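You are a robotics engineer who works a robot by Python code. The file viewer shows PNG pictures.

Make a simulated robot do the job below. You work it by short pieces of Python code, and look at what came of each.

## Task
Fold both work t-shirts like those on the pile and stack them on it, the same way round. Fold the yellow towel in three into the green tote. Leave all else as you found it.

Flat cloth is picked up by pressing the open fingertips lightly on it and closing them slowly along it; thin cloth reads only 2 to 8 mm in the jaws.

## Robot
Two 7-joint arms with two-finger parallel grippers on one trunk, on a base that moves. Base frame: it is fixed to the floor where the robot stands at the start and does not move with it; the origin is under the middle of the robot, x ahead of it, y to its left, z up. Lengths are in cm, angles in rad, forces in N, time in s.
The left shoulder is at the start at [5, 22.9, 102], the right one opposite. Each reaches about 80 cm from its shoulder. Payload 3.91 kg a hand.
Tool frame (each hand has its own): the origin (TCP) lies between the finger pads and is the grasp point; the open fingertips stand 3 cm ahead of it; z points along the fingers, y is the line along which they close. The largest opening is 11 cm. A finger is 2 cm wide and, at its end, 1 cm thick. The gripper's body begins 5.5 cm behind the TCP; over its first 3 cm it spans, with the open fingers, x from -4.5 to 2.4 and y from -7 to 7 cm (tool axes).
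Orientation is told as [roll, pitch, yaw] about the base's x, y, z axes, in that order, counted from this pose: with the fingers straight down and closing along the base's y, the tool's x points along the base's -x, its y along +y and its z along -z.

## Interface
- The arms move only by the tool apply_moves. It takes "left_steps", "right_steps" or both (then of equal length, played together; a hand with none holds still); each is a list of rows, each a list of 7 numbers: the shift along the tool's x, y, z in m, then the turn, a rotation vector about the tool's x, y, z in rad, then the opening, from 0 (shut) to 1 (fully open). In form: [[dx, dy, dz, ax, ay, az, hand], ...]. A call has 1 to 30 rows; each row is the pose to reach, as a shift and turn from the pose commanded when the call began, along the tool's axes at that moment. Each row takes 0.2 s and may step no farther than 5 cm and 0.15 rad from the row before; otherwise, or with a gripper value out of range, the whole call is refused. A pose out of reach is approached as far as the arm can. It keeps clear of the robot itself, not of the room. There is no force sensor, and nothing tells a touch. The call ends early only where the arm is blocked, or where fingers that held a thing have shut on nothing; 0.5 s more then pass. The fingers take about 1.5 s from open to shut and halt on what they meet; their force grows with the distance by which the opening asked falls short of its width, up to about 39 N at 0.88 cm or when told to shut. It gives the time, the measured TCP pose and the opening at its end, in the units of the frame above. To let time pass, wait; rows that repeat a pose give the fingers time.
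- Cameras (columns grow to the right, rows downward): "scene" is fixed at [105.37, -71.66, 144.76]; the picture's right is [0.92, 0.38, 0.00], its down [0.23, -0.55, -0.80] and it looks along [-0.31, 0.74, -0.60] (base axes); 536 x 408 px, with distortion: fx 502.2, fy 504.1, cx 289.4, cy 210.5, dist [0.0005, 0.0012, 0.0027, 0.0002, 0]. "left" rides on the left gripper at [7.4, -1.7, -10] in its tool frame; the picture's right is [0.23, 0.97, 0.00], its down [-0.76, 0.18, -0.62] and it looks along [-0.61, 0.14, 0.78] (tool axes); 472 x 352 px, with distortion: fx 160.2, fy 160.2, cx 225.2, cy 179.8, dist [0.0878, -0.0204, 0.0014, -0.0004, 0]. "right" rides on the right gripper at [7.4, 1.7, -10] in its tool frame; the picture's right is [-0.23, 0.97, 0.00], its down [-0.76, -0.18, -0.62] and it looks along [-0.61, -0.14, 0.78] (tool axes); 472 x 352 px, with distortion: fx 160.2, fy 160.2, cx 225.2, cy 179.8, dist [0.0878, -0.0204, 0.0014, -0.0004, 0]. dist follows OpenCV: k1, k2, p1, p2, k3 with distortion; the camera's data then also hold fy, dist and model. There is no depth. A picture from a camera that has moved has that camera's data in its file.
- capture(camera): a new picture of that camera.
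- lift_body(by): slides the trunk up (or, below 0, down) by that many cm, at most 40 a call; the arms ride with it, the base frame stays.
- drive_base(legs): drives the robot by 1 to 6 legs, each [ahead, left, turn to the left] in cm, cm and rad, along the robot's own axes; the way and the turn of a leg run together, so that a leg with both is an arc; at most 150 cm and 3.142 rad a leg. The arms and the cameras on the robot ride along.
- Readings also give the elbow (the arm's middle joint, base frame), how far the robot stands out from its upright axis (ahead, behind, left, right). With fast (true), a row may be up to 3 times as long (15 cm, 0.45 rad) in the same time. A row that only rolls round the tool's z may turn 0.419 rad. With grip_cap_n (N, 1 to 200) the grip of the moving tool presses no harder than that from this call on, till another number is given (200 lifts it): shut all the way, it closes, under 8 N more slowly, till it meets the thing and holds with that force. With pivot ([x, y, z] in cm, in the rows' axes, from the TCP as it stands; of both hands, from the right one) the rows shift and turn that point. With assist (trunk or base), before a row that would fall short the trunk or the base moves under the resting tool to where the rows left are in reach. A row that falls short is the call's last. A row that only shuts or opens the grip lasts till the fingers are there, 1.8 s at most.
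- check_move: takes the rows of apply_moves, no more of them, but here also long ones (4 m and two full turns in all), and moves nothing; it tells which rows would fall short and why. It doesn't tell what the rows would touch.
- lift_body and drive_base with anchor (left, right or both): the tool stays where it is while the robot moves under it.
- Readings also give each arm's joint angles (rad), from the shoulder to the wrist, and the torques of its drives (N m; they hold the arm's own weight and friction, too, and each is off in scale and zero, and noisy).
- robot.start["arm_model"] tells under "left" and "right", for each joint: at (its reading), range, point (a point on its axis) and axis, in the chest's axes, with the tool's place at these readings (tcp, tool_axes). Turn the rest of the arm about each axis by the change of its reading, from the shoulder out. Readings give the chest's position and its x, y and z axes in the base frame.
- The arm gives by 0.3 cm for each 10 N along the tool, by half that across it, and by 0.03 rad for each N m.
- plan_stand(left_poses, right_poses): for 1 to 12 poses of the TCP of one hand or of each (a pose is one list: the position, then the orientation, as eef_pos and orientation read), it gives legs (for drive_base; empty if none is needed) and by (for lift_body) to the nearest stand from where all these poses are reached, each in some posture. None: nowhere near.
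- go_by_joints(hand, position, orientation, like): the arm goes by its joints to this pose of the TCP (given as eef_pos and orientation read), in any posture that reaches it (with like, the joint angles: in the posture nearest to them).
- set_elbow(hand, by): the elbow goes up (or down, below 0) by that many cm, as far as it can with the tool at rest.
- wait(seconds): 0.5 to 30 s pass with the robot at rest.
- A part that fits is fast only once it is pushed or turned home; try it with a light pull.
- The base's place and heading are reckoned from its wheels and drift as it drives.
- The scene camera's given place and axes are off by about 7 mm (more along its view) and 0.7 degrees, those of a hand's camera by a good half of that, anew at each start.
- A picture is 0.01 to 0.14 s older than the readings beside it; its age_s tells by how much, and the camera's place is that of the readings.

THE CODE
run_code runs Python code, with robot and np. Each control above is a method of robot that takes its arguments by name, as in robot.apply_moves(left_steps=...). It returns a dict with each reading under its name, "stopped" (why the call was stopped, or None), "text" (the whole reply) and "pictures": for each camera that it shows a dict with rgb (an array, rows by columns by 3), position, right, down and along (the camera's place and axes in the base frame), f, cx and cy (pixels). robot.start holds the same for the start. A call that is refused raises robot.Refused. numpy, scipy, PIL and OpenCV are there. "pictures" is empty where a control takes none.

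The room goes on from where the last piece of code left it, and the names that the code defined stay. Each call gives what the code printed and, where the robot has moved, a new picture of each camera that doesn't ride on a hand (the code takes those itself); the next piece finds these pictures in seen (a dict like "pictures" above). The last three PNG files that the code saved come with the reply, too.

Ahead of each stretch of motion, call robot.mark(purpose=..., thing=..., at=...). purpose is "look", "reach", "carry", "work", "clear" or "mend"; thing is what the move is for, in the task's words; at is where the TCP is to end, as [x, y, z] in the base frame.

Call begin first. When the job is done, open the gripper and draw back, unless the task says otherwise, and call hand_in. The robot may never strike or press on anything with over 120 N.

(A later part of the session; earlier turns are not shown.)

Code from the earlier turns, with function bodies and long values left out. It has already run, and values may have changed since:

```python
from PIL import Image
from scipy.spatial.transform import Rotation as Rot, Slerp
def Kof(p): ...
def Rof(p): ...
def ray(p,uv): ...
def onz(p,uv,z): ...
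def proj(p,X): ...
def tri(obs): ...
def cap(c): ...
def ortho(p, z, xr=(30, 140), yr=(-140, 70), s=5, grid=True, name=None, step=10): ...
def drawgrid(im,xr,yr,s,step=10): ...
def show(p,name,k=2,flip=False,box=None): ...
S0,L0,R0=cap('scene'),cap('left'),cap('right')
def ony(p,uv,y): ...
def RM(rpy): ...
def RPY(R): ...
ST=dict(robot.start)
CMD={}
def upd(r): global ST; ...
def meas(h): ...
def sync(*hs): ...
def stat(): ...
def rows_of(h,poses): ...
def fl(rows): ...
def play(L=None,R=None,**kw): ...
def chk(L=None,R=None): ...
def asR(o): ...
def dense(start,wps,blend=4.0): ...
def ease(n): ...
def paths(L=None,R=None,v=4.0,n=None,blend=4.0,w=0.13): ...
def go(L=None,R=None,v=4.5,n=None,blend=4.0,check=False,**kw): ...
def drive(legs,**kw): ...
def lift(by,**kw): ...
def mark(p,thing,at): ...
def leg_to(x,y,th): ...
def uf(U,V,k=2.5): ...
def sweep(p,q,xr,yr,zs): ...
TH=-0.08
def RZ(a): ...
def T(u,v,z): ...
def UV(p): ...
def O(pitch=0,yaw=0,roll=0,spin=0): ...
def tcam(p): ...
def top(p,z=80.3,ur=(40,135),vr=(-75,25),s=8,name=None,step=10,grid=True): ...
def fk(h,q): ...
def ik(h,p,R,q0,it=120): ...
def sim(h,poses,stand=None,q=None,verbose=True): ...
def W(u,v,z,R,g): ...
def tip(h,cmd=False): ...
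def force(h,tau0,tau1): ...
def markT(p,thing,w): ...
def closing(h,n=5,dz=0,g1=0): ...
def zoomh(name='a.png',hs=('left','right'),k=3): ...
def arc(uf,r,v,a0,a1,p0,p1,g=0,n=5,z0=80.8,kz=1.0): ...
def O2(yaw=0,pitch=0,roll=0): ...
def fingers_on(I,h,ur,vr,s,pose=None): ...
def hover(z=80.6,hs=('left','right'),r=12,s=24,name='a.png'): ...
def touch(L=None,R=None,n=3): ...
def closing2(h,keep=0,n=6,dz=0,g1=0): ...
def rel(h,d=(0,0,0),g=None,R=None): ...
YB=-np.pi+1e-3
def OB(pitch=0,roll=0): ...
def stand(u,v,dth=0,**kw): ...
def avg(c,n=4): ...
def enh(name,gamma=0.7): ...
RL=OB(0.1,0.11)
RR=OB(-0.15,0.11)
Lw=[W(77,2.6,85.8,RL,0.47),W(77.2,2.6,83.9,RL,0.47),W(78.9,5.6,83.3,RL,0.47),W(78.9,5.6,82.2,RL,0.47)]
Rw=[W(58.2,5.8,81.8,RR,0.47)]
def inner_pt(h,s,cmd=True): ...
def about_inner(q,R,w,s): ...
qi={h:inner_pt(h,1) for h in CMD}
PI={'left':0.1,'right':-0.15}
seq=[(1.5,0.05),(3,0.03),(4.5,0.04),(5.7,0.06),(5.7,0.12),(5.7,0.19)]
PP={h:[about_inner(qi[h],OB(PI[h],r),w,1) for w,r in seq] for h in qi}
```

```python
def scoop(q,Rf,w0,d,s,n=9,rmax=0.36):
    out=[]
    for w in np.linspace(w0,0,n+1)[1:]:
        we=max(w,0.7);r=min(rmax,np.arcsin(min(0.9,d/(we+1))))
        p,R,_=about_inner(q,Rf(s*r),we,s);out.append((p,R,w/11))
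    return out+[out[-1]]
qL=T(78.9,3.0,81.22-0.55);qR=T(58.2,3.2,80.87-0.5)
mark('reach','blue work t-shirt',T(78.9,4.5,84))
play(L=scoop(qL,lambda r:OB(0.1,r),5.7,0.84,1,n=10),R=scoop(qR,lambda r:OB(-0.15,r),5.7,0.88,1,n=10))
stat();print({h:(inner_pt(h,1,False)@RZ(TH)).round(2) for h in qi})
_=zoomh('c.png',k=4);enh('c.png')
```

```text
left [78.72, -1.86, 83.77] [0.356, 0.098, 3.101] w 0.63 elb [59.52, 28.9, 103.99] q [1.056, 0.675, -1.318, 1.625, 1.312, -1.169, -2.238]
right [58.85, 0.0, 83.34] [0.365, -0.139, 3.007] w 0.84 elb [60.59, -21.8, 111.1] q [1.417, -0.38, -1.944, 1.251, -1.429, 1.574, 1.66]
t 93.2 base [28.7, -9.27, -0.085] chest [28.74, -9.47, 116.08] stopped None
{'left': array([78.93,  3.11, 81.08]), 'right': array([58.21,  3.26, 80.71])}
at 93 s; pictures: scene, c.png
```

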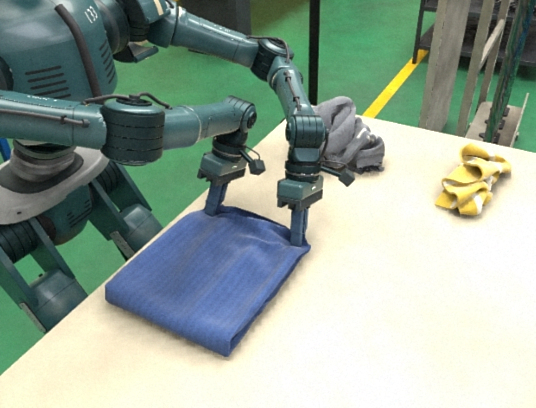

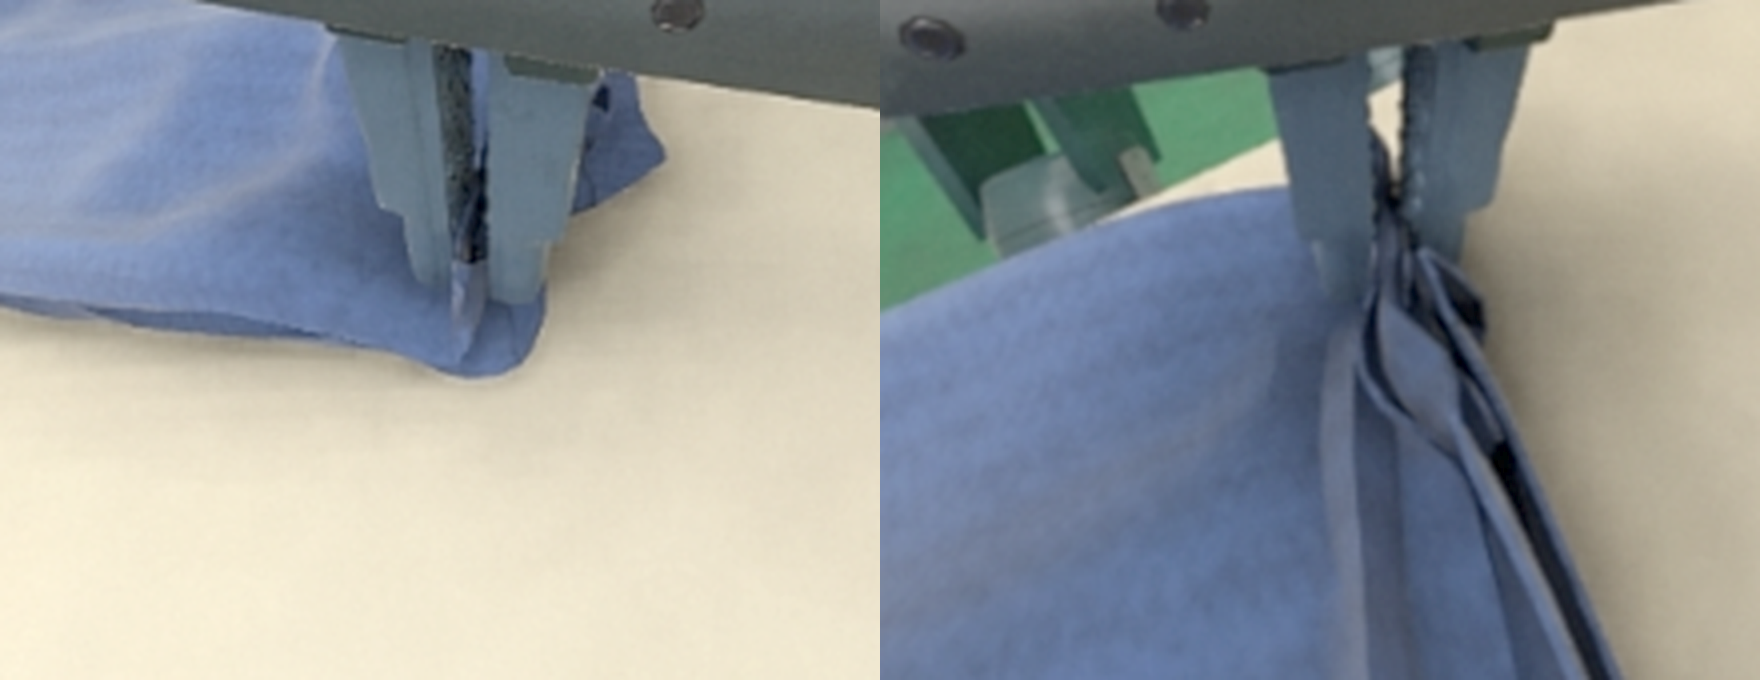

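```python
Lw=[];Rw=[]
for a in np.linspace(0,1,9)[1:]:
    ang=a*np.pi/2;r=np.array([58.2+4.8*np.sin(ang),3.4-6*(1-np.cos(ang))]);l=r+20.7*np.array([np.cos(ang),np.sin(ang)])
    up=min(1,a*8)
    Lw.append(W(l[0],l[1],81.0+0.9*up,O2(YB+ang,0.1*(1-a),0.36-0.2*a),0));Rw.append(W(r[0],r[1],80.6+0.9*up,O2(YB+ang,-0.15*(1-a),0.36-0.2*a),0))
markT('carry','blue work t-shirt',Lw[-1])
r=go(L=Lw,R=Rw,check=True)
if 'every row' in r['text']:
    go(L=Lw,R=Rw,v=2.5,blend=0.5)
    stat();print(tip('left'),tip('right'))
    S=avg('scene');show(S,'b.png',k=4,box=(130,110,400,340));enh('b.png')
    _=zoomh('c.png',k=4);enh('c.png')
```

```text
every row is in reach
left [63.8, 12.97, 85.01] [0.159, 0.009, -1.649] w 0.61 elb [48.2, 40.1, 107.61] q [0.827, 1.192, -1.255, 2.325, 0.97, -1.412, -0.436]
right [62.05, -7.58, 84.51] [0.161, 0.004, -1.651] w 0.67 elb [62.91, -34.0, 116.71] q [1.618, 0.017, -2.035, 1.878, -1.841, 1.164, 0.372]
t 96.9 base [28.7, -9.27, -0.085] chest [28.82, -9.49, 116.08] stopped None
[63.03 18.05 82.05] [62.94 -2.59 81.55]
at 98 s; pictures: scene, b.png, c.png
```

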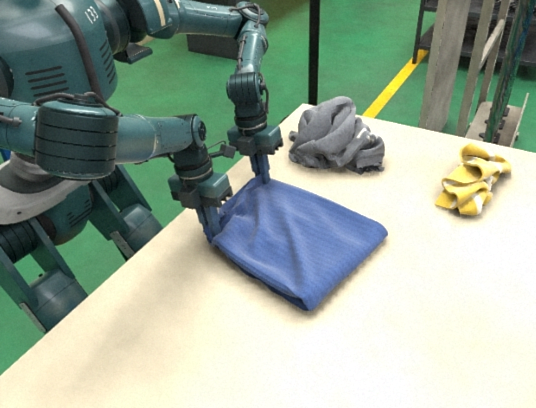

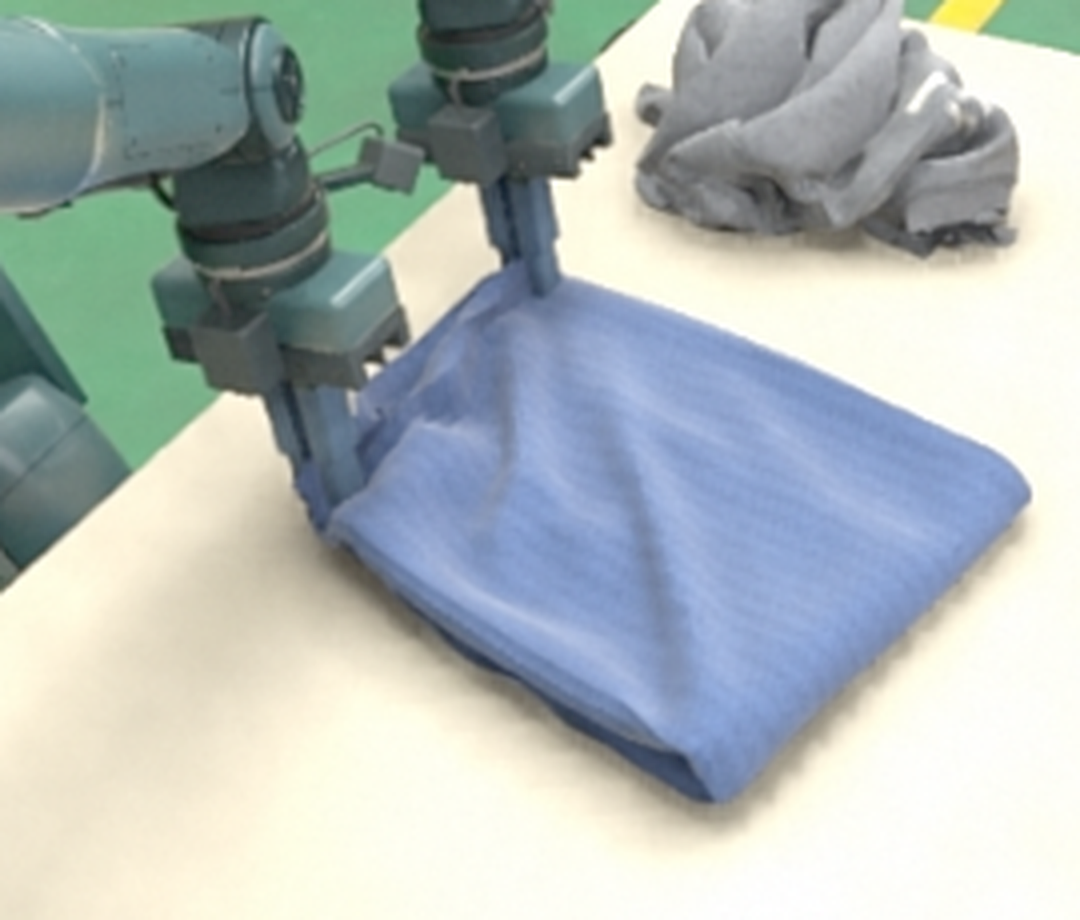

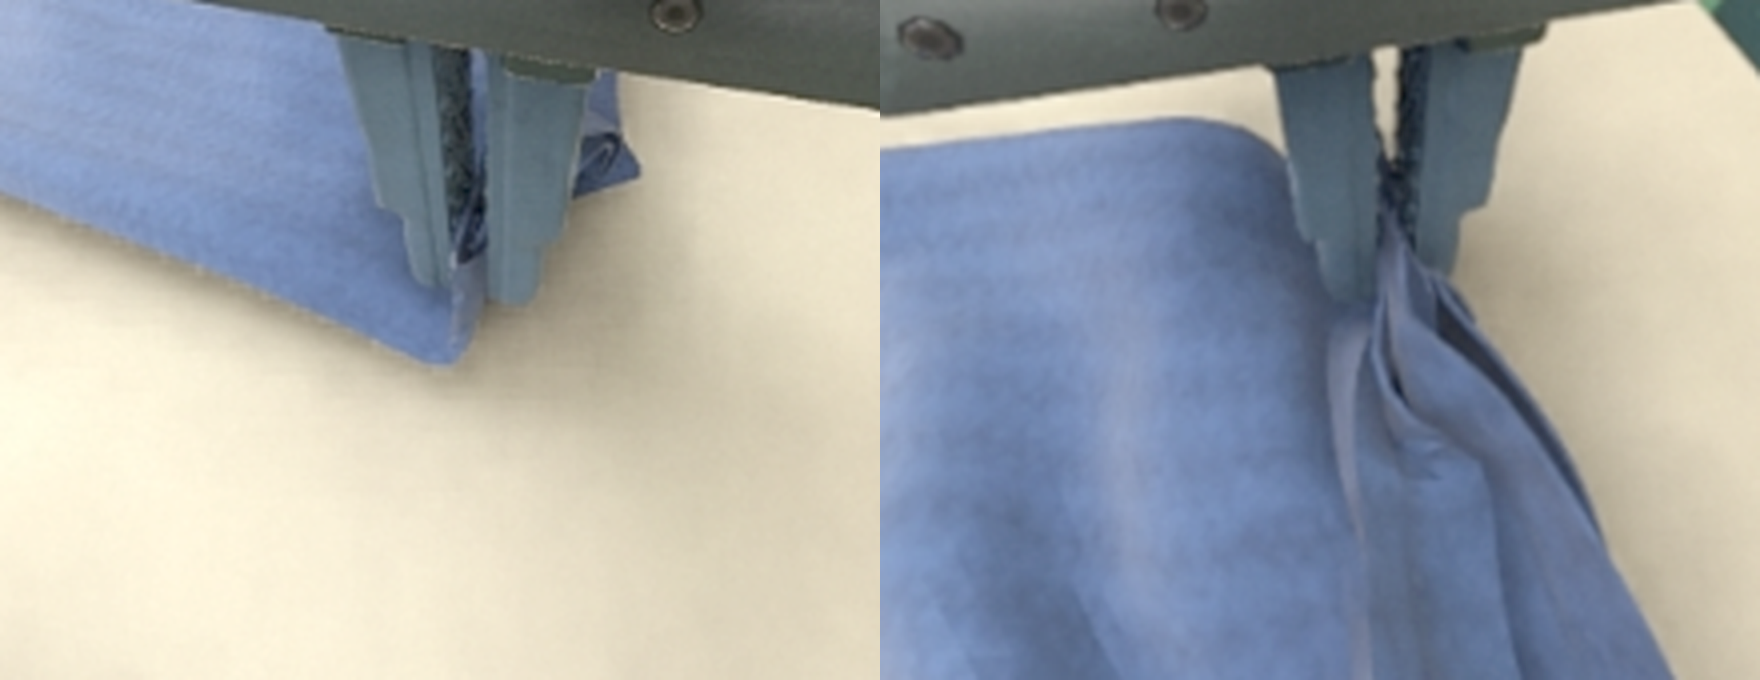

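```python
mark('carry','blue work t-shirt',T(47.5,18,85))
stand(14,-7.1)
stat();print(tip('left'),tip('right'))
S=avg('scene');show(S,'b.png',k=4,box=(80,80,350,320));enh('b.png')
P=zoomh('c.png',k=4);enh('c.png')
top(S,81.5,(40,95),(-25,35),12,'a.png',step=5)
```

```text
left [48.44, 14.42, 85.01] [0.159, 0.009, -1.642] w 0.61 elb [32.6, 41.4, 107.58] q [0.827, 1.192, -1.255, 2.325, 0.97, -1.412, -0.44]
right [46.96, -6.17, 84.46] [0.163, 0.003, -1.642] w 0.67 elb [48.1, -32.6, 116.61] q [1.616, 0.017, -2.037, 1.876, -1.841, 1.164, 0.372]
t 99.2 base [13.57, -8.42, -0.074] chest [13.71, -8.38, 116.08] stopped None
[47.61 18.28 82.05] [47.79 -2.38 81.5 ]
at 99 s; pictures: scene, b.png, c.png, a.png
```

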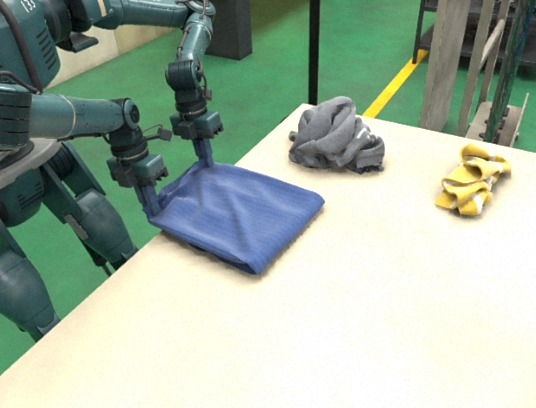

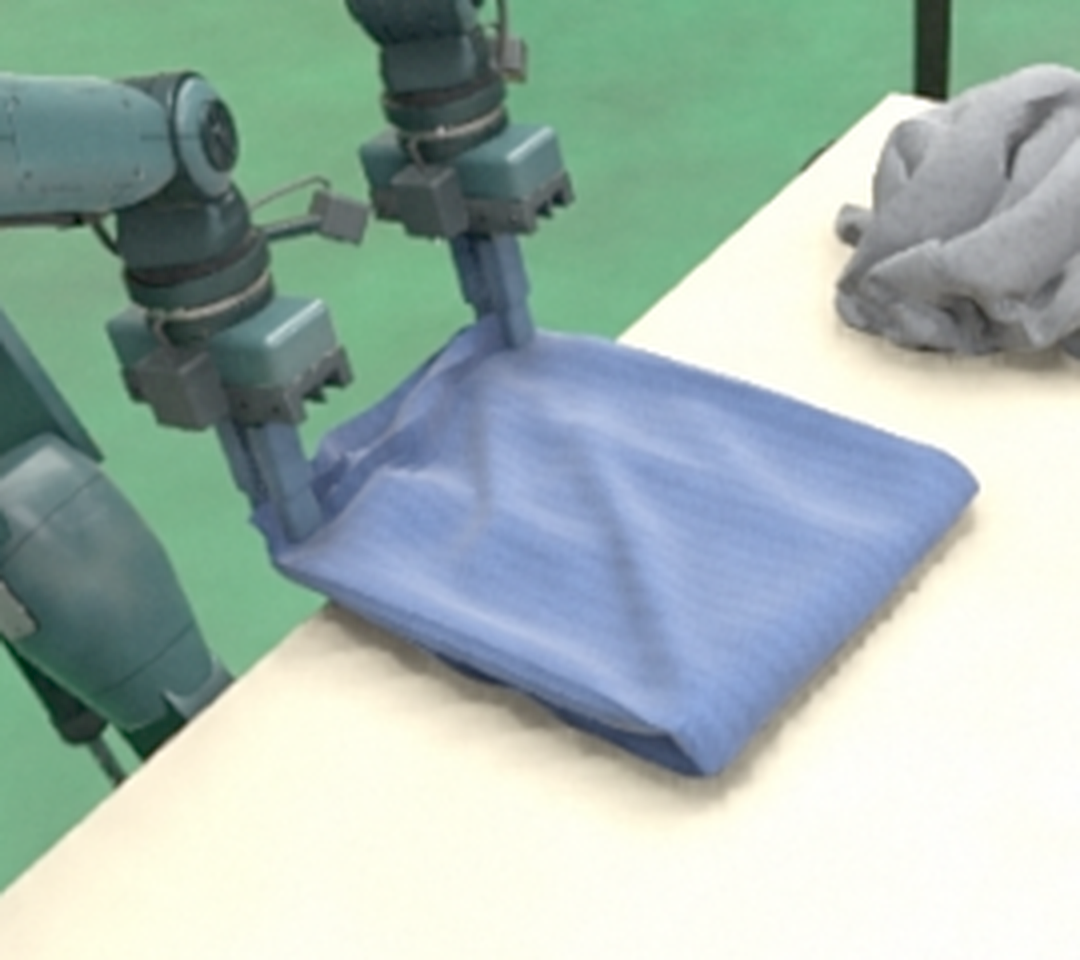

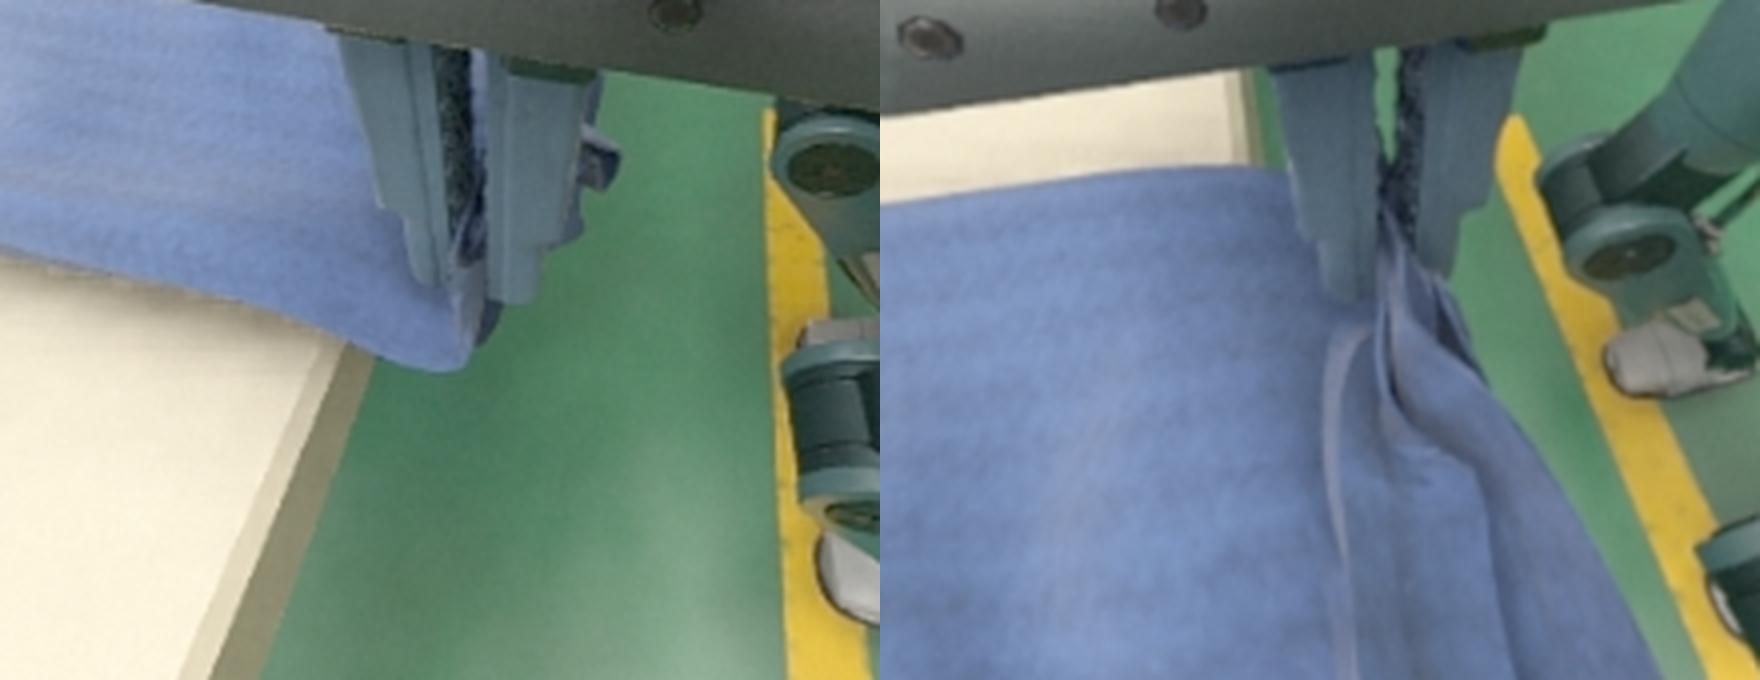

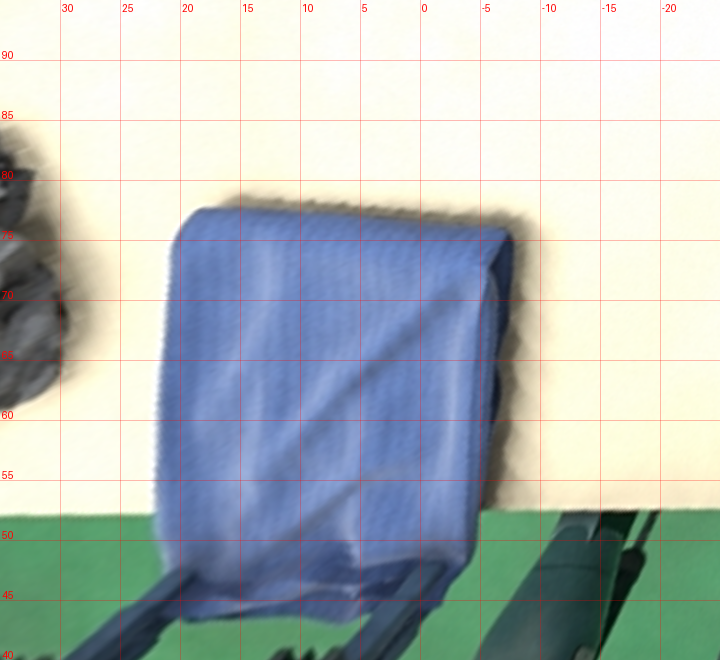

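```python
Y9=-np.pi/2
Lw=[W(49,18.3,82.4,O2(Y9,0,0.85),0),W(48.2,18.3,82.8,O2(Y9,0,0.95),0.2),W(45.3,18.3,82.4,O2(Y9,0,1.1),0.5),W(44.8,18.3,80.8,O2(Y9,0,1.2),0.62)]
markT('mend','blue work t-shirt',Lw[-1])
r=go(L=Lw,check=True)
if 'every row' in r['text']:
    go(L=Lw,v=2.5,blend=0.5)
    stat();print(tip('left'),tip('right'))
    S=avg('scene');show(S,'b.png',k=6,box=(100,110,280,260));enh('b.png')
    PL=avg('left');show(PL,'a.png',k=3,box=(60,0,420,240),flip=True);enh('a.png')
```

```text
every row is in reach
left [43.44, 14.85, 81.9] [1.197, 0.0, -1.653] w 6.78 elb [24.51, 42.31, 103.81] q [0.166, 1.223, -1.543, 2.327, -1.063, -1.311, 0.396]
right [46.94, -6.17, 84.43] [0.161, 0.004, -1.644] w 0.67 elb [47.99, -32.6, 116.59] q [1.616, 0.017, -2.037, 1.876, -1.841, 1.164, 0.372]
t 102.4 base [13.72, -8.35, -0.07] chest [13.7, -8.38, 116.08] stopped None
[44.91 18.27 80.8 ] [47.76 -2.38 81.47]
at 103 s; pictures: scene, b.png, a.png
```

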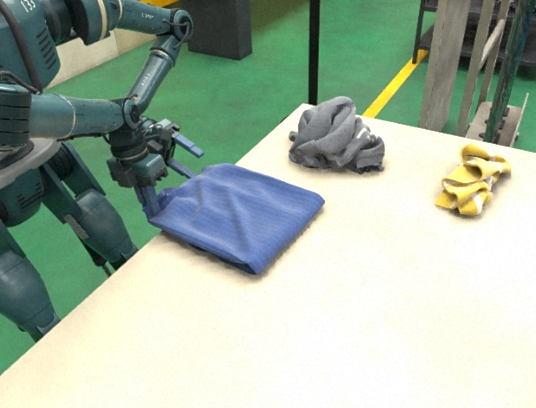

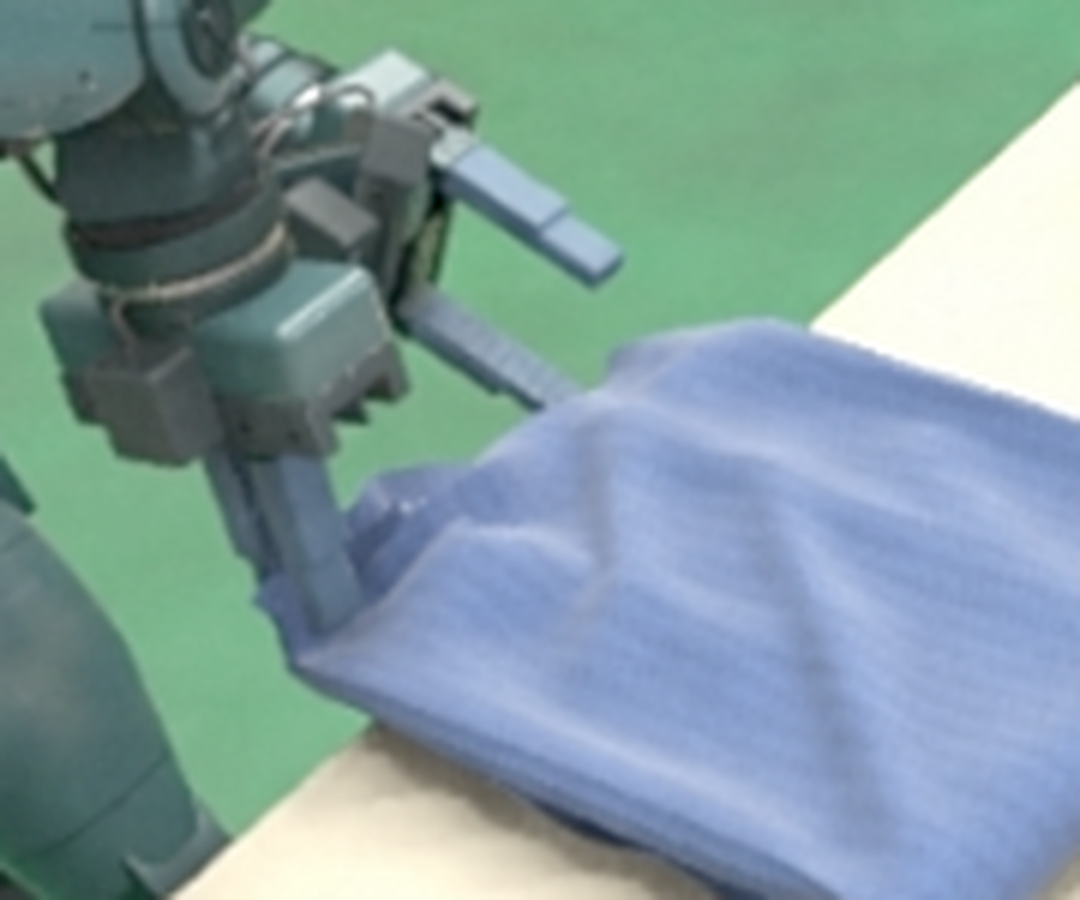

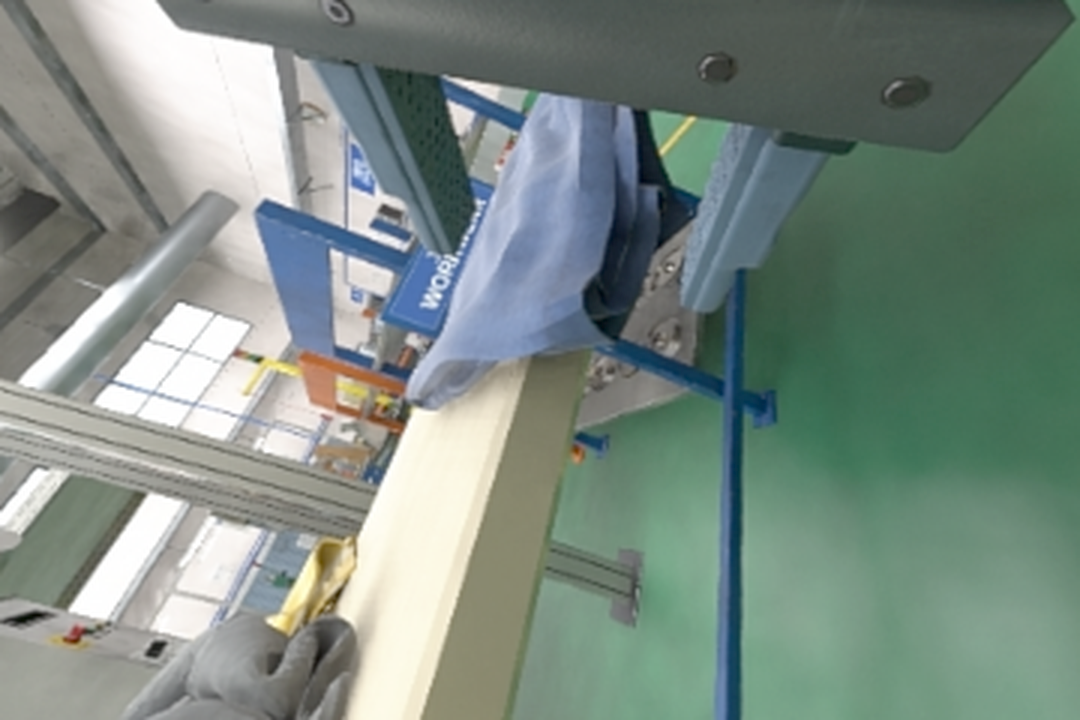

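```python
RL=O2(Y9,0,1.2)
Lw=[W(46.5,18.2,80.1,RL,0.66),W(50,18.2,80.1,RL,0.66)]
markT('reach','blue work t-shirt',W(50.3,18.2,81.2,RL,0))
go(L=Lw,v=2.5,blend=0.5)
PL=avg('left');show(PL,'a.png',k=3,box=(60,0,420,240),flip=True);enh('a.png')
go(L=[W(50.3,18.2,81.2,RL,0)],n=5);play(L=[CMD['left']])
stat();print(tip('left'),tip('right'))
S=avg('scene');show(S,'b.png',k=6,box=(100,110,280,260));enh('b.png')
P=zoomh('c.png',k=4);enh('c.png')
```

```text
left [48.85, 14.37, 82.29] [1.203, 0.0, -1.651] w 0.74 elb [26.61, 41.8, 103.5] q [0.312, 1.194, -1.499, 2.279, -0.894, -1.223, 0.351]
right [46.94, -6.18, 84.43] [0.161, 0.004, -1.644] w 0.67 elb [47.99, -32.6, 116.59] q [1.616, 0.017, -2.037, 1.876, -1.841, 1.164, 0.372]
t 105.9 base [13.72, -8.35, -0.07] chest [13.7, -8.38, 116.09] stopped None
[50.34 18.23 81.21] [47.76 -2.39 81.47]
at 106 s; pictures: scene, a.png, b.png, c.png
```

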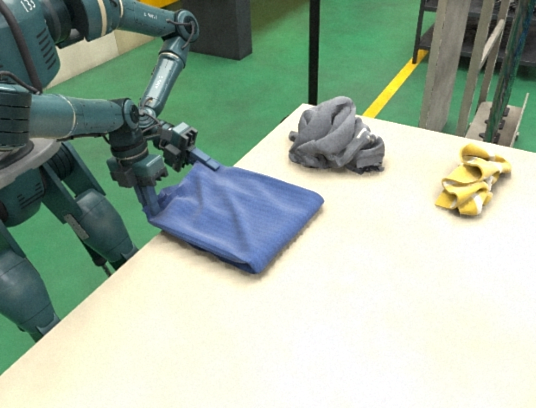

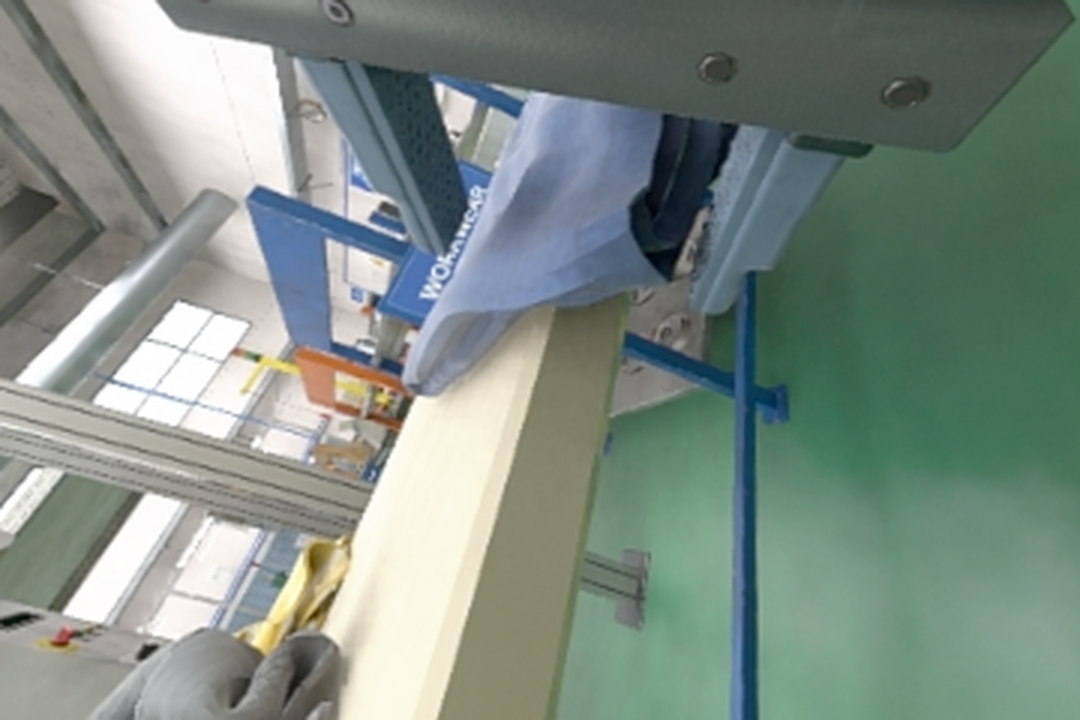

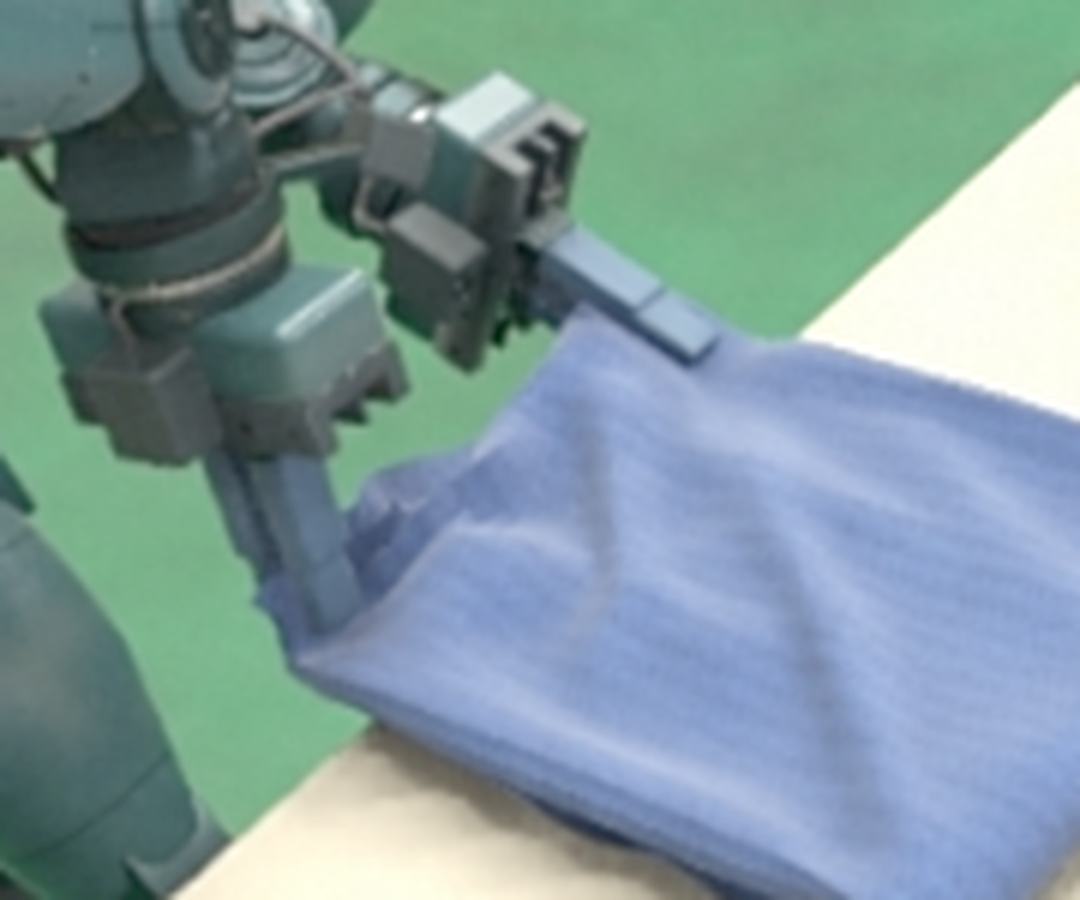

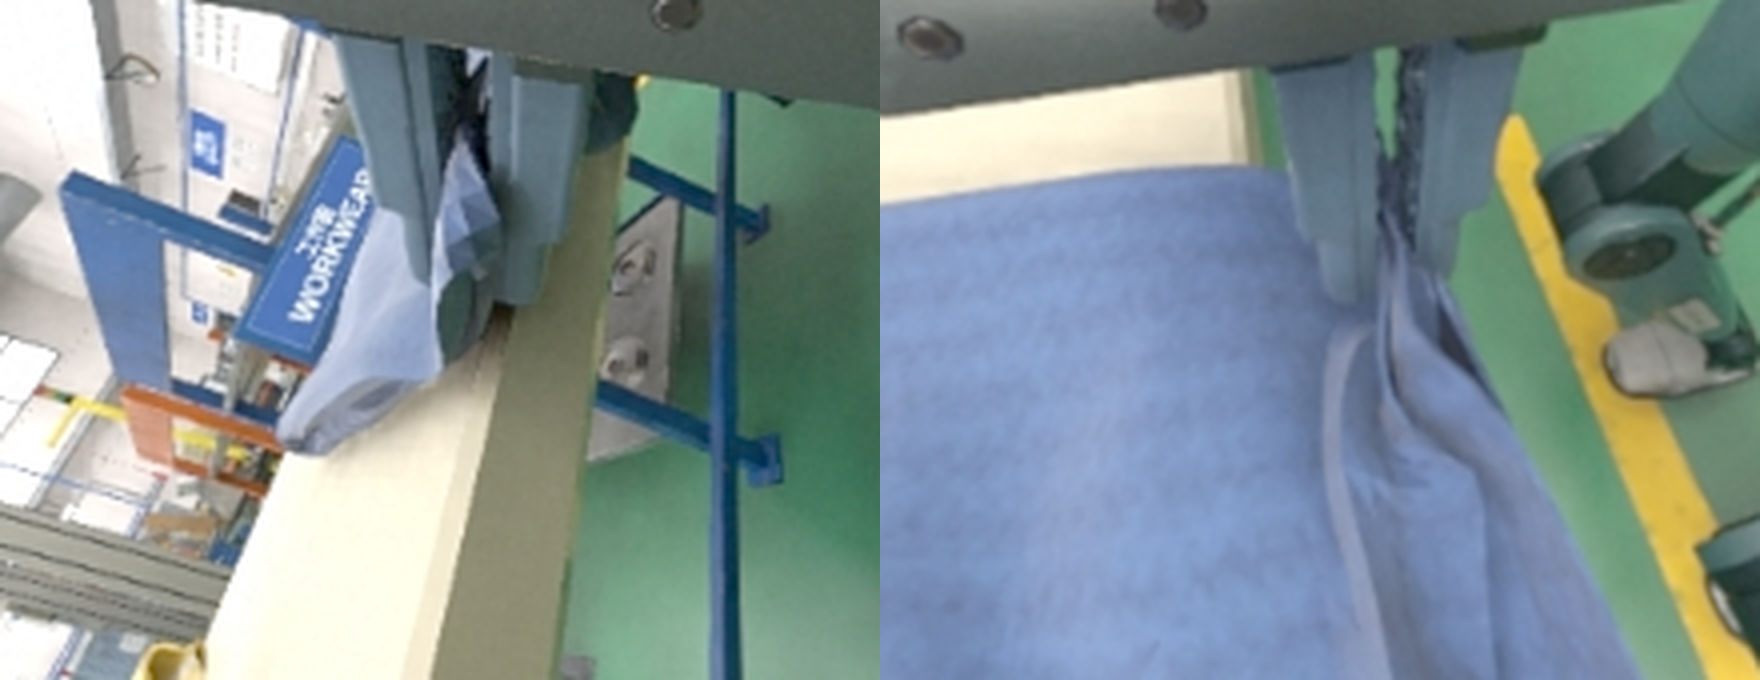

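```python
print('pelvis',[UV(ony(S0,px,y)) for px,y in(((109,176),-2),((96,205),-12),((140,210),7),((119,240),-3),((33,282),-13))])
Lw=[W(53,18.2,91,O2(Y9,0,0.9),0),W(58,18.2,105,O2(Y9,0,0.35),0),W(59.5,18.2,116,O2(Y9,0,0.1),0)]
Rw=[W(51,-2.4,91.5,O2(Y9,0,0.4),0),W(57.5,-2.4,106,O2(Y9,0,0.3),0),W(59.5,-2.4,117,O2(Y9,0,0.1),0)]
markT('carry','blue work t-shirt',Lw[-1])
r=go(L=Lw,R=Rw,check=True)
if 'every row' in r['text']:
    go(L=Lw,R=Rw,v=3.5)
    stat();print(tip('left'),tip('right'))
    S=avg('scene');show(S,'b.png',k=4,box=(80,0,350,280));enh('b.png')
    P=zoomh('c.png',k=4);enh('c.png')
```

```text
pelvis [array([34.3,  0.7, 85.5]), array([40. , -8.8, 85.9]), array([31.8,  9.6, 69.6]), array([33.5, -0.3, 67.9]), array([ 12.7, -12. ,  55.1])]
left hand would fall short: row 3, 4, 5, 6, 7, 8, 9, 10, 11, 12 (row 3: joint 4 at its end (1 is at the shoulder); short by 1.5 cm and 0.035 rad; another posture of the arm reaches the last pose; with assist the robot looks for a place from which the rows are in reach)
at 106 s; pictures: scene
```

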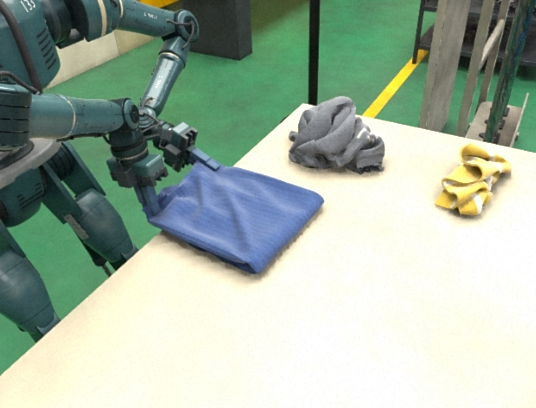

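```python
Lw=[W(51,18.2,83.5,O2(Y9,0,0.9),0),W(53.5,18.2,90,O2(Y9,0,0.5),0),W(58.5,18.2,105,O2(Y9,0,0.3),0),W(59.5,18.2,116,O2(Y9,0,0.1),0)]
Rw=[W(48.8,-2.4,85,O2(Y9,0,0.3),0),W(52.3,-2.4,92,O2(Y9,0,0.35),0),W(58,-2.4,106,O2(Y9,0,0.3),0),W(59.5,-2.4,117,O2(Y9,0,0.1),0)]
def paired(Lw,Rw,ns):
    """both hands pass their waypoints together; ns rows per leg"""
    out={}
    for k,h,Wp in(('L','left',Lw),('R','right',Rw)):
        if not Wp: continue
        K=[CMD[h]]+Wp;rows=[]
        for a,b,n in zip(K[:-1],K[1:],ns):
            rv=Rot.from_matrix(a[1].T@b[1]).as_rotvec()
            rows+=[(a[0]+(b[0]-a[0])*t,a[1]@Rot.from_rotvec(rv*t).as_matrix(),a[2]+(b[2]-a[2])*t) for t in np.arange(1,n+1)/n]
        out[k]=rows
    return out
PP=paired(Lw,Rw,[3,3,5,5])
r=chk(**PP)
if 'every row' in r['text']:
    markT('carry','blue work t-shirt',Lw[-1])
    play(**PP)
    stat();print(tip('left'),tip('right'))
    S=avg('scene');show(S,'b.png',k=4,box=(80,0,350,280));enh('b.png')
    P=zoomh('c.png',k=4);enh('c.png')
```

```text
every row is in reach
left [60.48, 13.45, 118.98] [0.099, 0.002, -1.649] w 0.72 elb [42.69, 34.42, 123.2] q [1.878, 0.845, -1.276, 1.663, 1.765, -2.002, -0.696]
right [58.83, -7.09, 120.03] [0.096, -0.002, -1.652] w 0.65 elb [43.8, -32.9, 131.59] q [2.098, 0.045, -1.548, 1.222, -1.176, 1.754, -0.346]
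t 109.6 base [13.72, -8.35, -0.07] chest [13.7, -8.38, 115.98] stopped None
[ 59.51  18.25 115.99] [ 59.5   -2.37 117.04]
at 110 s; pictures: scene, b.png, c.png
```

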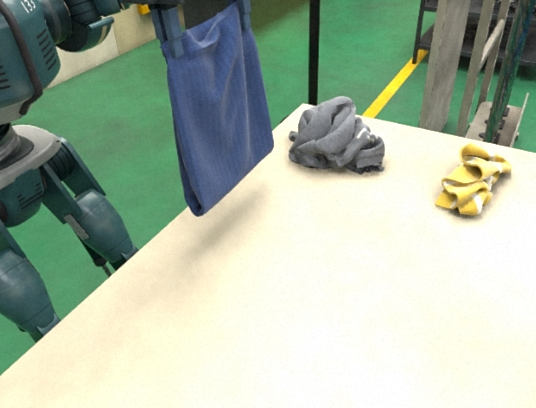

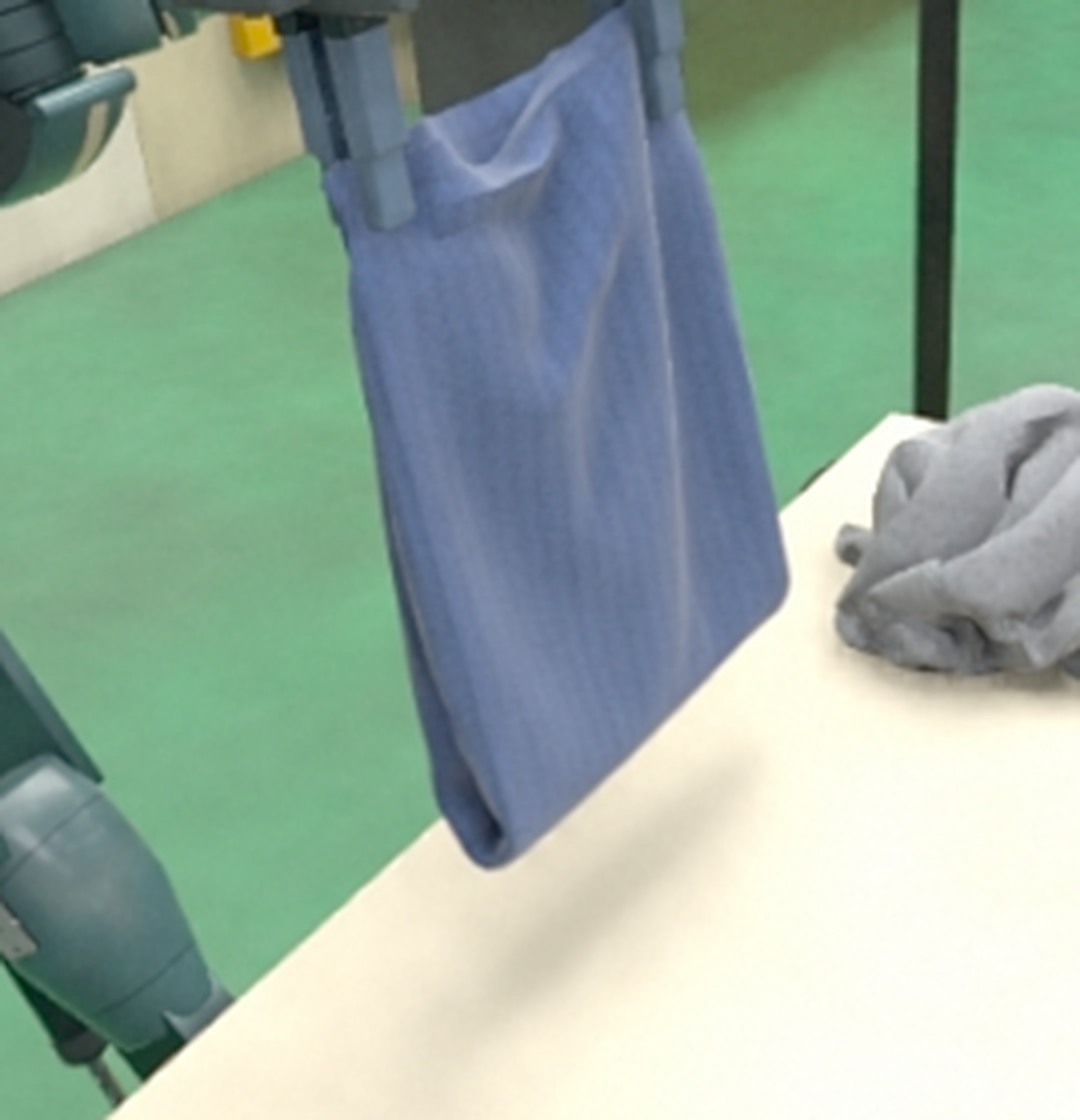

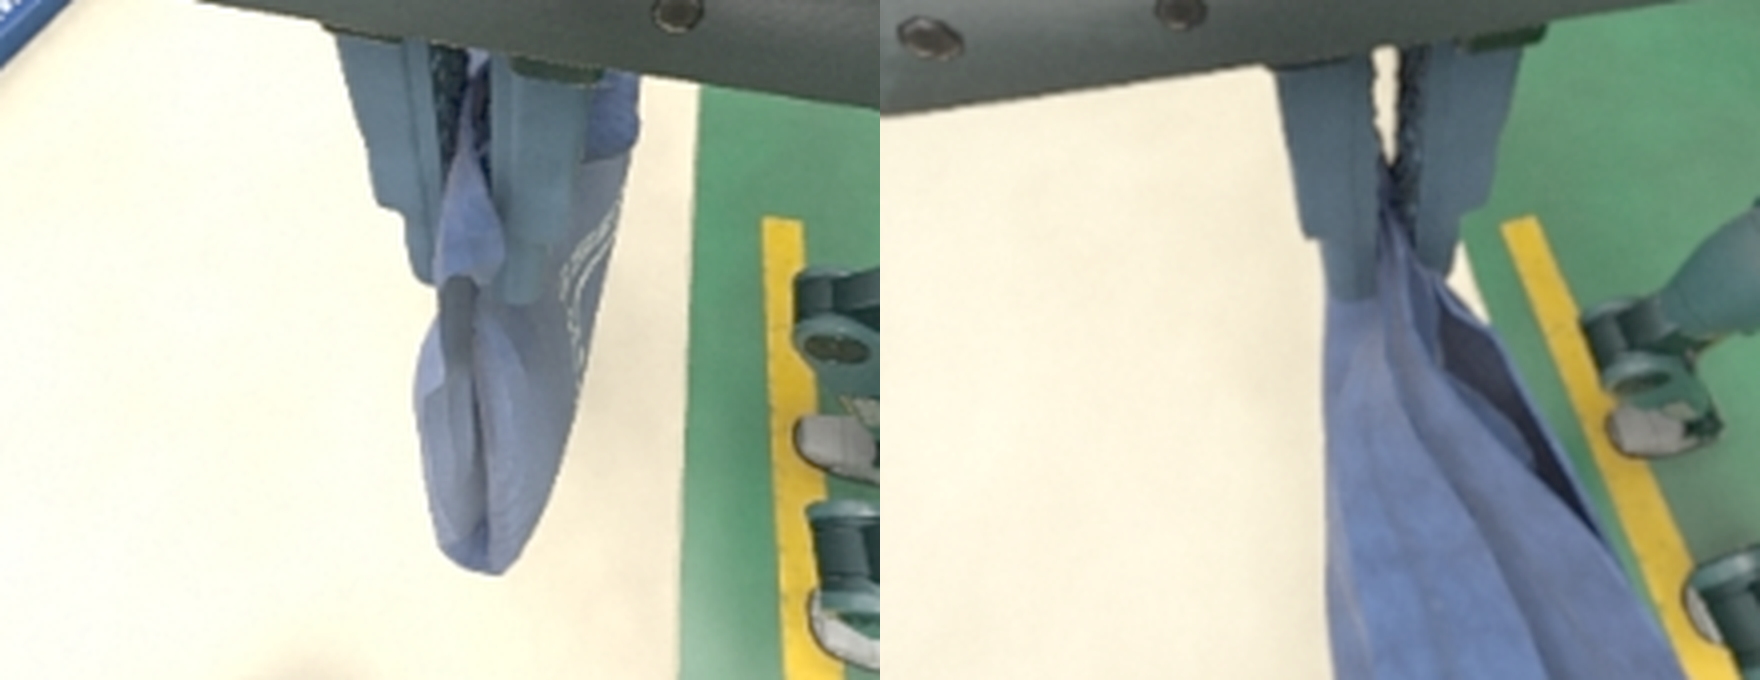

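```python
def onv(p,uv,v):
    q=tcam(p);d=ray(q,uv);o=q['position'];t=(v-o[1])/d[:,1];return (o+d*t[:,None]).squeeze().round(1)
def onu(p,uv,u):
    q=tcam(p);d=ray(q,uv);o=q['position'];t=(u-o[0])/d[:,0];return (o+d*t[:,None]).squeeze().round(1)
def onzt(p,uv,z): return onz(tcam(p),uv,z).round(1)
print(onv(S,(202.5,217),-4.8),onu(S,(202.5,217),59.5),onv(S,(276,151),21),onu(S,(276,151),59.5))
b=UV(ST['chest position']);print(b)
Lw=[W(b[0]+29.5,b[1]+10,115.3,O2(Y9,0,0.0),0)];Rw=[W(b[0]+29.5,b[1]-10.6,116.3,O2(Y9,0,0.0),0)]
go(L=Lw,R=Rw,check=True)
for h,dv,du in(('left',10,-1.2),('right',-10.6,0)):
    sim(h,[W(57.5+du*0,dv,116,O2(Y9,0,0),0),W(61,dv,110,O2(Y9,0,-0.1),0),W(73+du,dv,99,O2(Y9,0,-0.2),0),W(83.2+du,dv,86,O2(Y9,0,-0.35),0)],stand=(29,0,0,116))
```

```text
[63.  -4.8 88.1] [59.5 -0.5 84. ] [64.6 21.  89.2] [59.5 30.2 83.1]
[ 14.3  -7.3 116. ]
every row is in reach
l [ 57.5  10.  119. ] err 0.0 [ 2.02  0.58 -1.24  2.07  2.2  -1.86  0.07] elb [ 57.9  38.4 128.3]
l [ 61.3  10.  113. ] err 0.0 [ 1.86  0.6  -1.33  2.03  2.07 -1.82 -0.04] elb [ 59.5  38.8 124. ]
l [ 72.4  10.  101.9] err 0.0 [ 1.62  0.51 -1.49  1.65  1.81 -1.75 -0.4 ] elb [ 62.   36.4 117.5]
l [83.  10.  88.8] err 0.0 [ 1.42  0.17 -1.6   0.8   1.71 -1.71 -0.93] elb [ 64.5  26.1 111.2]
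r [ 57.5 -10.6 119. ] err 0.0 [ 2.17  0.64 -1.4   2.08 -0.88  1.77 -0.02] elb [ 55.4 -39.7 130.9]
r [ 61.3 -10.6 113. ] err 0.0 [ 2.01  0.64 -1.5   2.04 -1.01  1.71 -0.12] elb [ 57.6 -39.8 127.2]
r [ 73.6 -10.6 101.9] err 0.0 [ 1.74  0.51 -1.66  1.6  -1.24  1.65 -0.48] elb [ 61.7 -36.2 120.7]
r [ 84.2 -10.6  88.8] err 0.0 [ 1.47  0.12 -1.75  0.69 -1.3   1.67 -1.01] elb [ 64.8 -24.7 112.5]
at 111 s; pictures: scene
```

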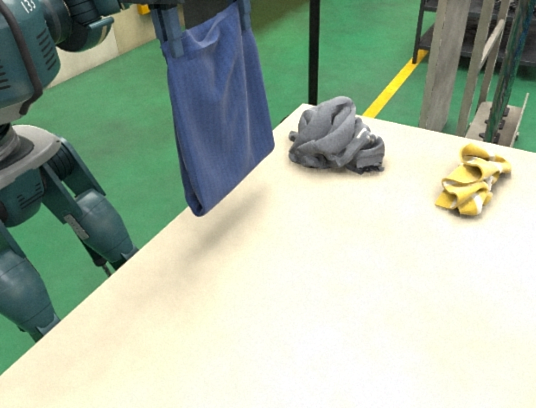

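```python
Lw=[W(b[0]+29,b[1]+10,115.2,O2(Y9,0,-0.08),0)];Rw=[W(b[0]+29,b[1]-10.6,116.4,O2(Y9,0,-0.08),0)]
mark('carry','blue work t-shirt',T(58,-75.6,118))
r=go(L=Lw,R=Rw,check=True)
if 'every row' in r['text']:
    go(L=Lw,R=Rw,v=3)
    stand(29,-85.6)
    stat();print(tip('left'),tip('right'),UV(ST['chest position']))
    PL,PR=avg('left'),avg('right')
    a=top(PL,83.3,(40,100),(-112,-60),12,step=5);b_=top(PR,83.3,(40,100),(-112,-60),12,step=5)
    Image.fromarray(np.hstack([a,b_])).save('a.png')
    show(PL,'b.png',k=2.5,box=(0,0,472,230));show(PR,'c.png',k=2.5,box=(0,0,472,230))
```

```text
every row is in reach
left [52.26, -79.09, 118.18] [-0.078, 0.002, -1.665] w 0.72 elb [52.39, -49.8, 131.19] q [2.168, 0.606, -1.475, 2.021, 2.288, -1.737, -0.073]
right [50.25, -99.58, 119.31] [-0.079, -0.003, -1.669] w 0.65 elb [45.49, -127.99, 130.39] q [2.131, 0.63, -1.4, 2.014, -0.85, 1.805, -0.044]
t 121.4 base [21.99, -86.26, -0.09] chest [22.14, -86.23, 116.11] stopped None
[ 58.18 -74.65 115.19] [ 57.81 -95.25 116.32] [ 29.  -84.2 116.1]
at 122 s; pictures: scene, a.png, b.png, c.png
```

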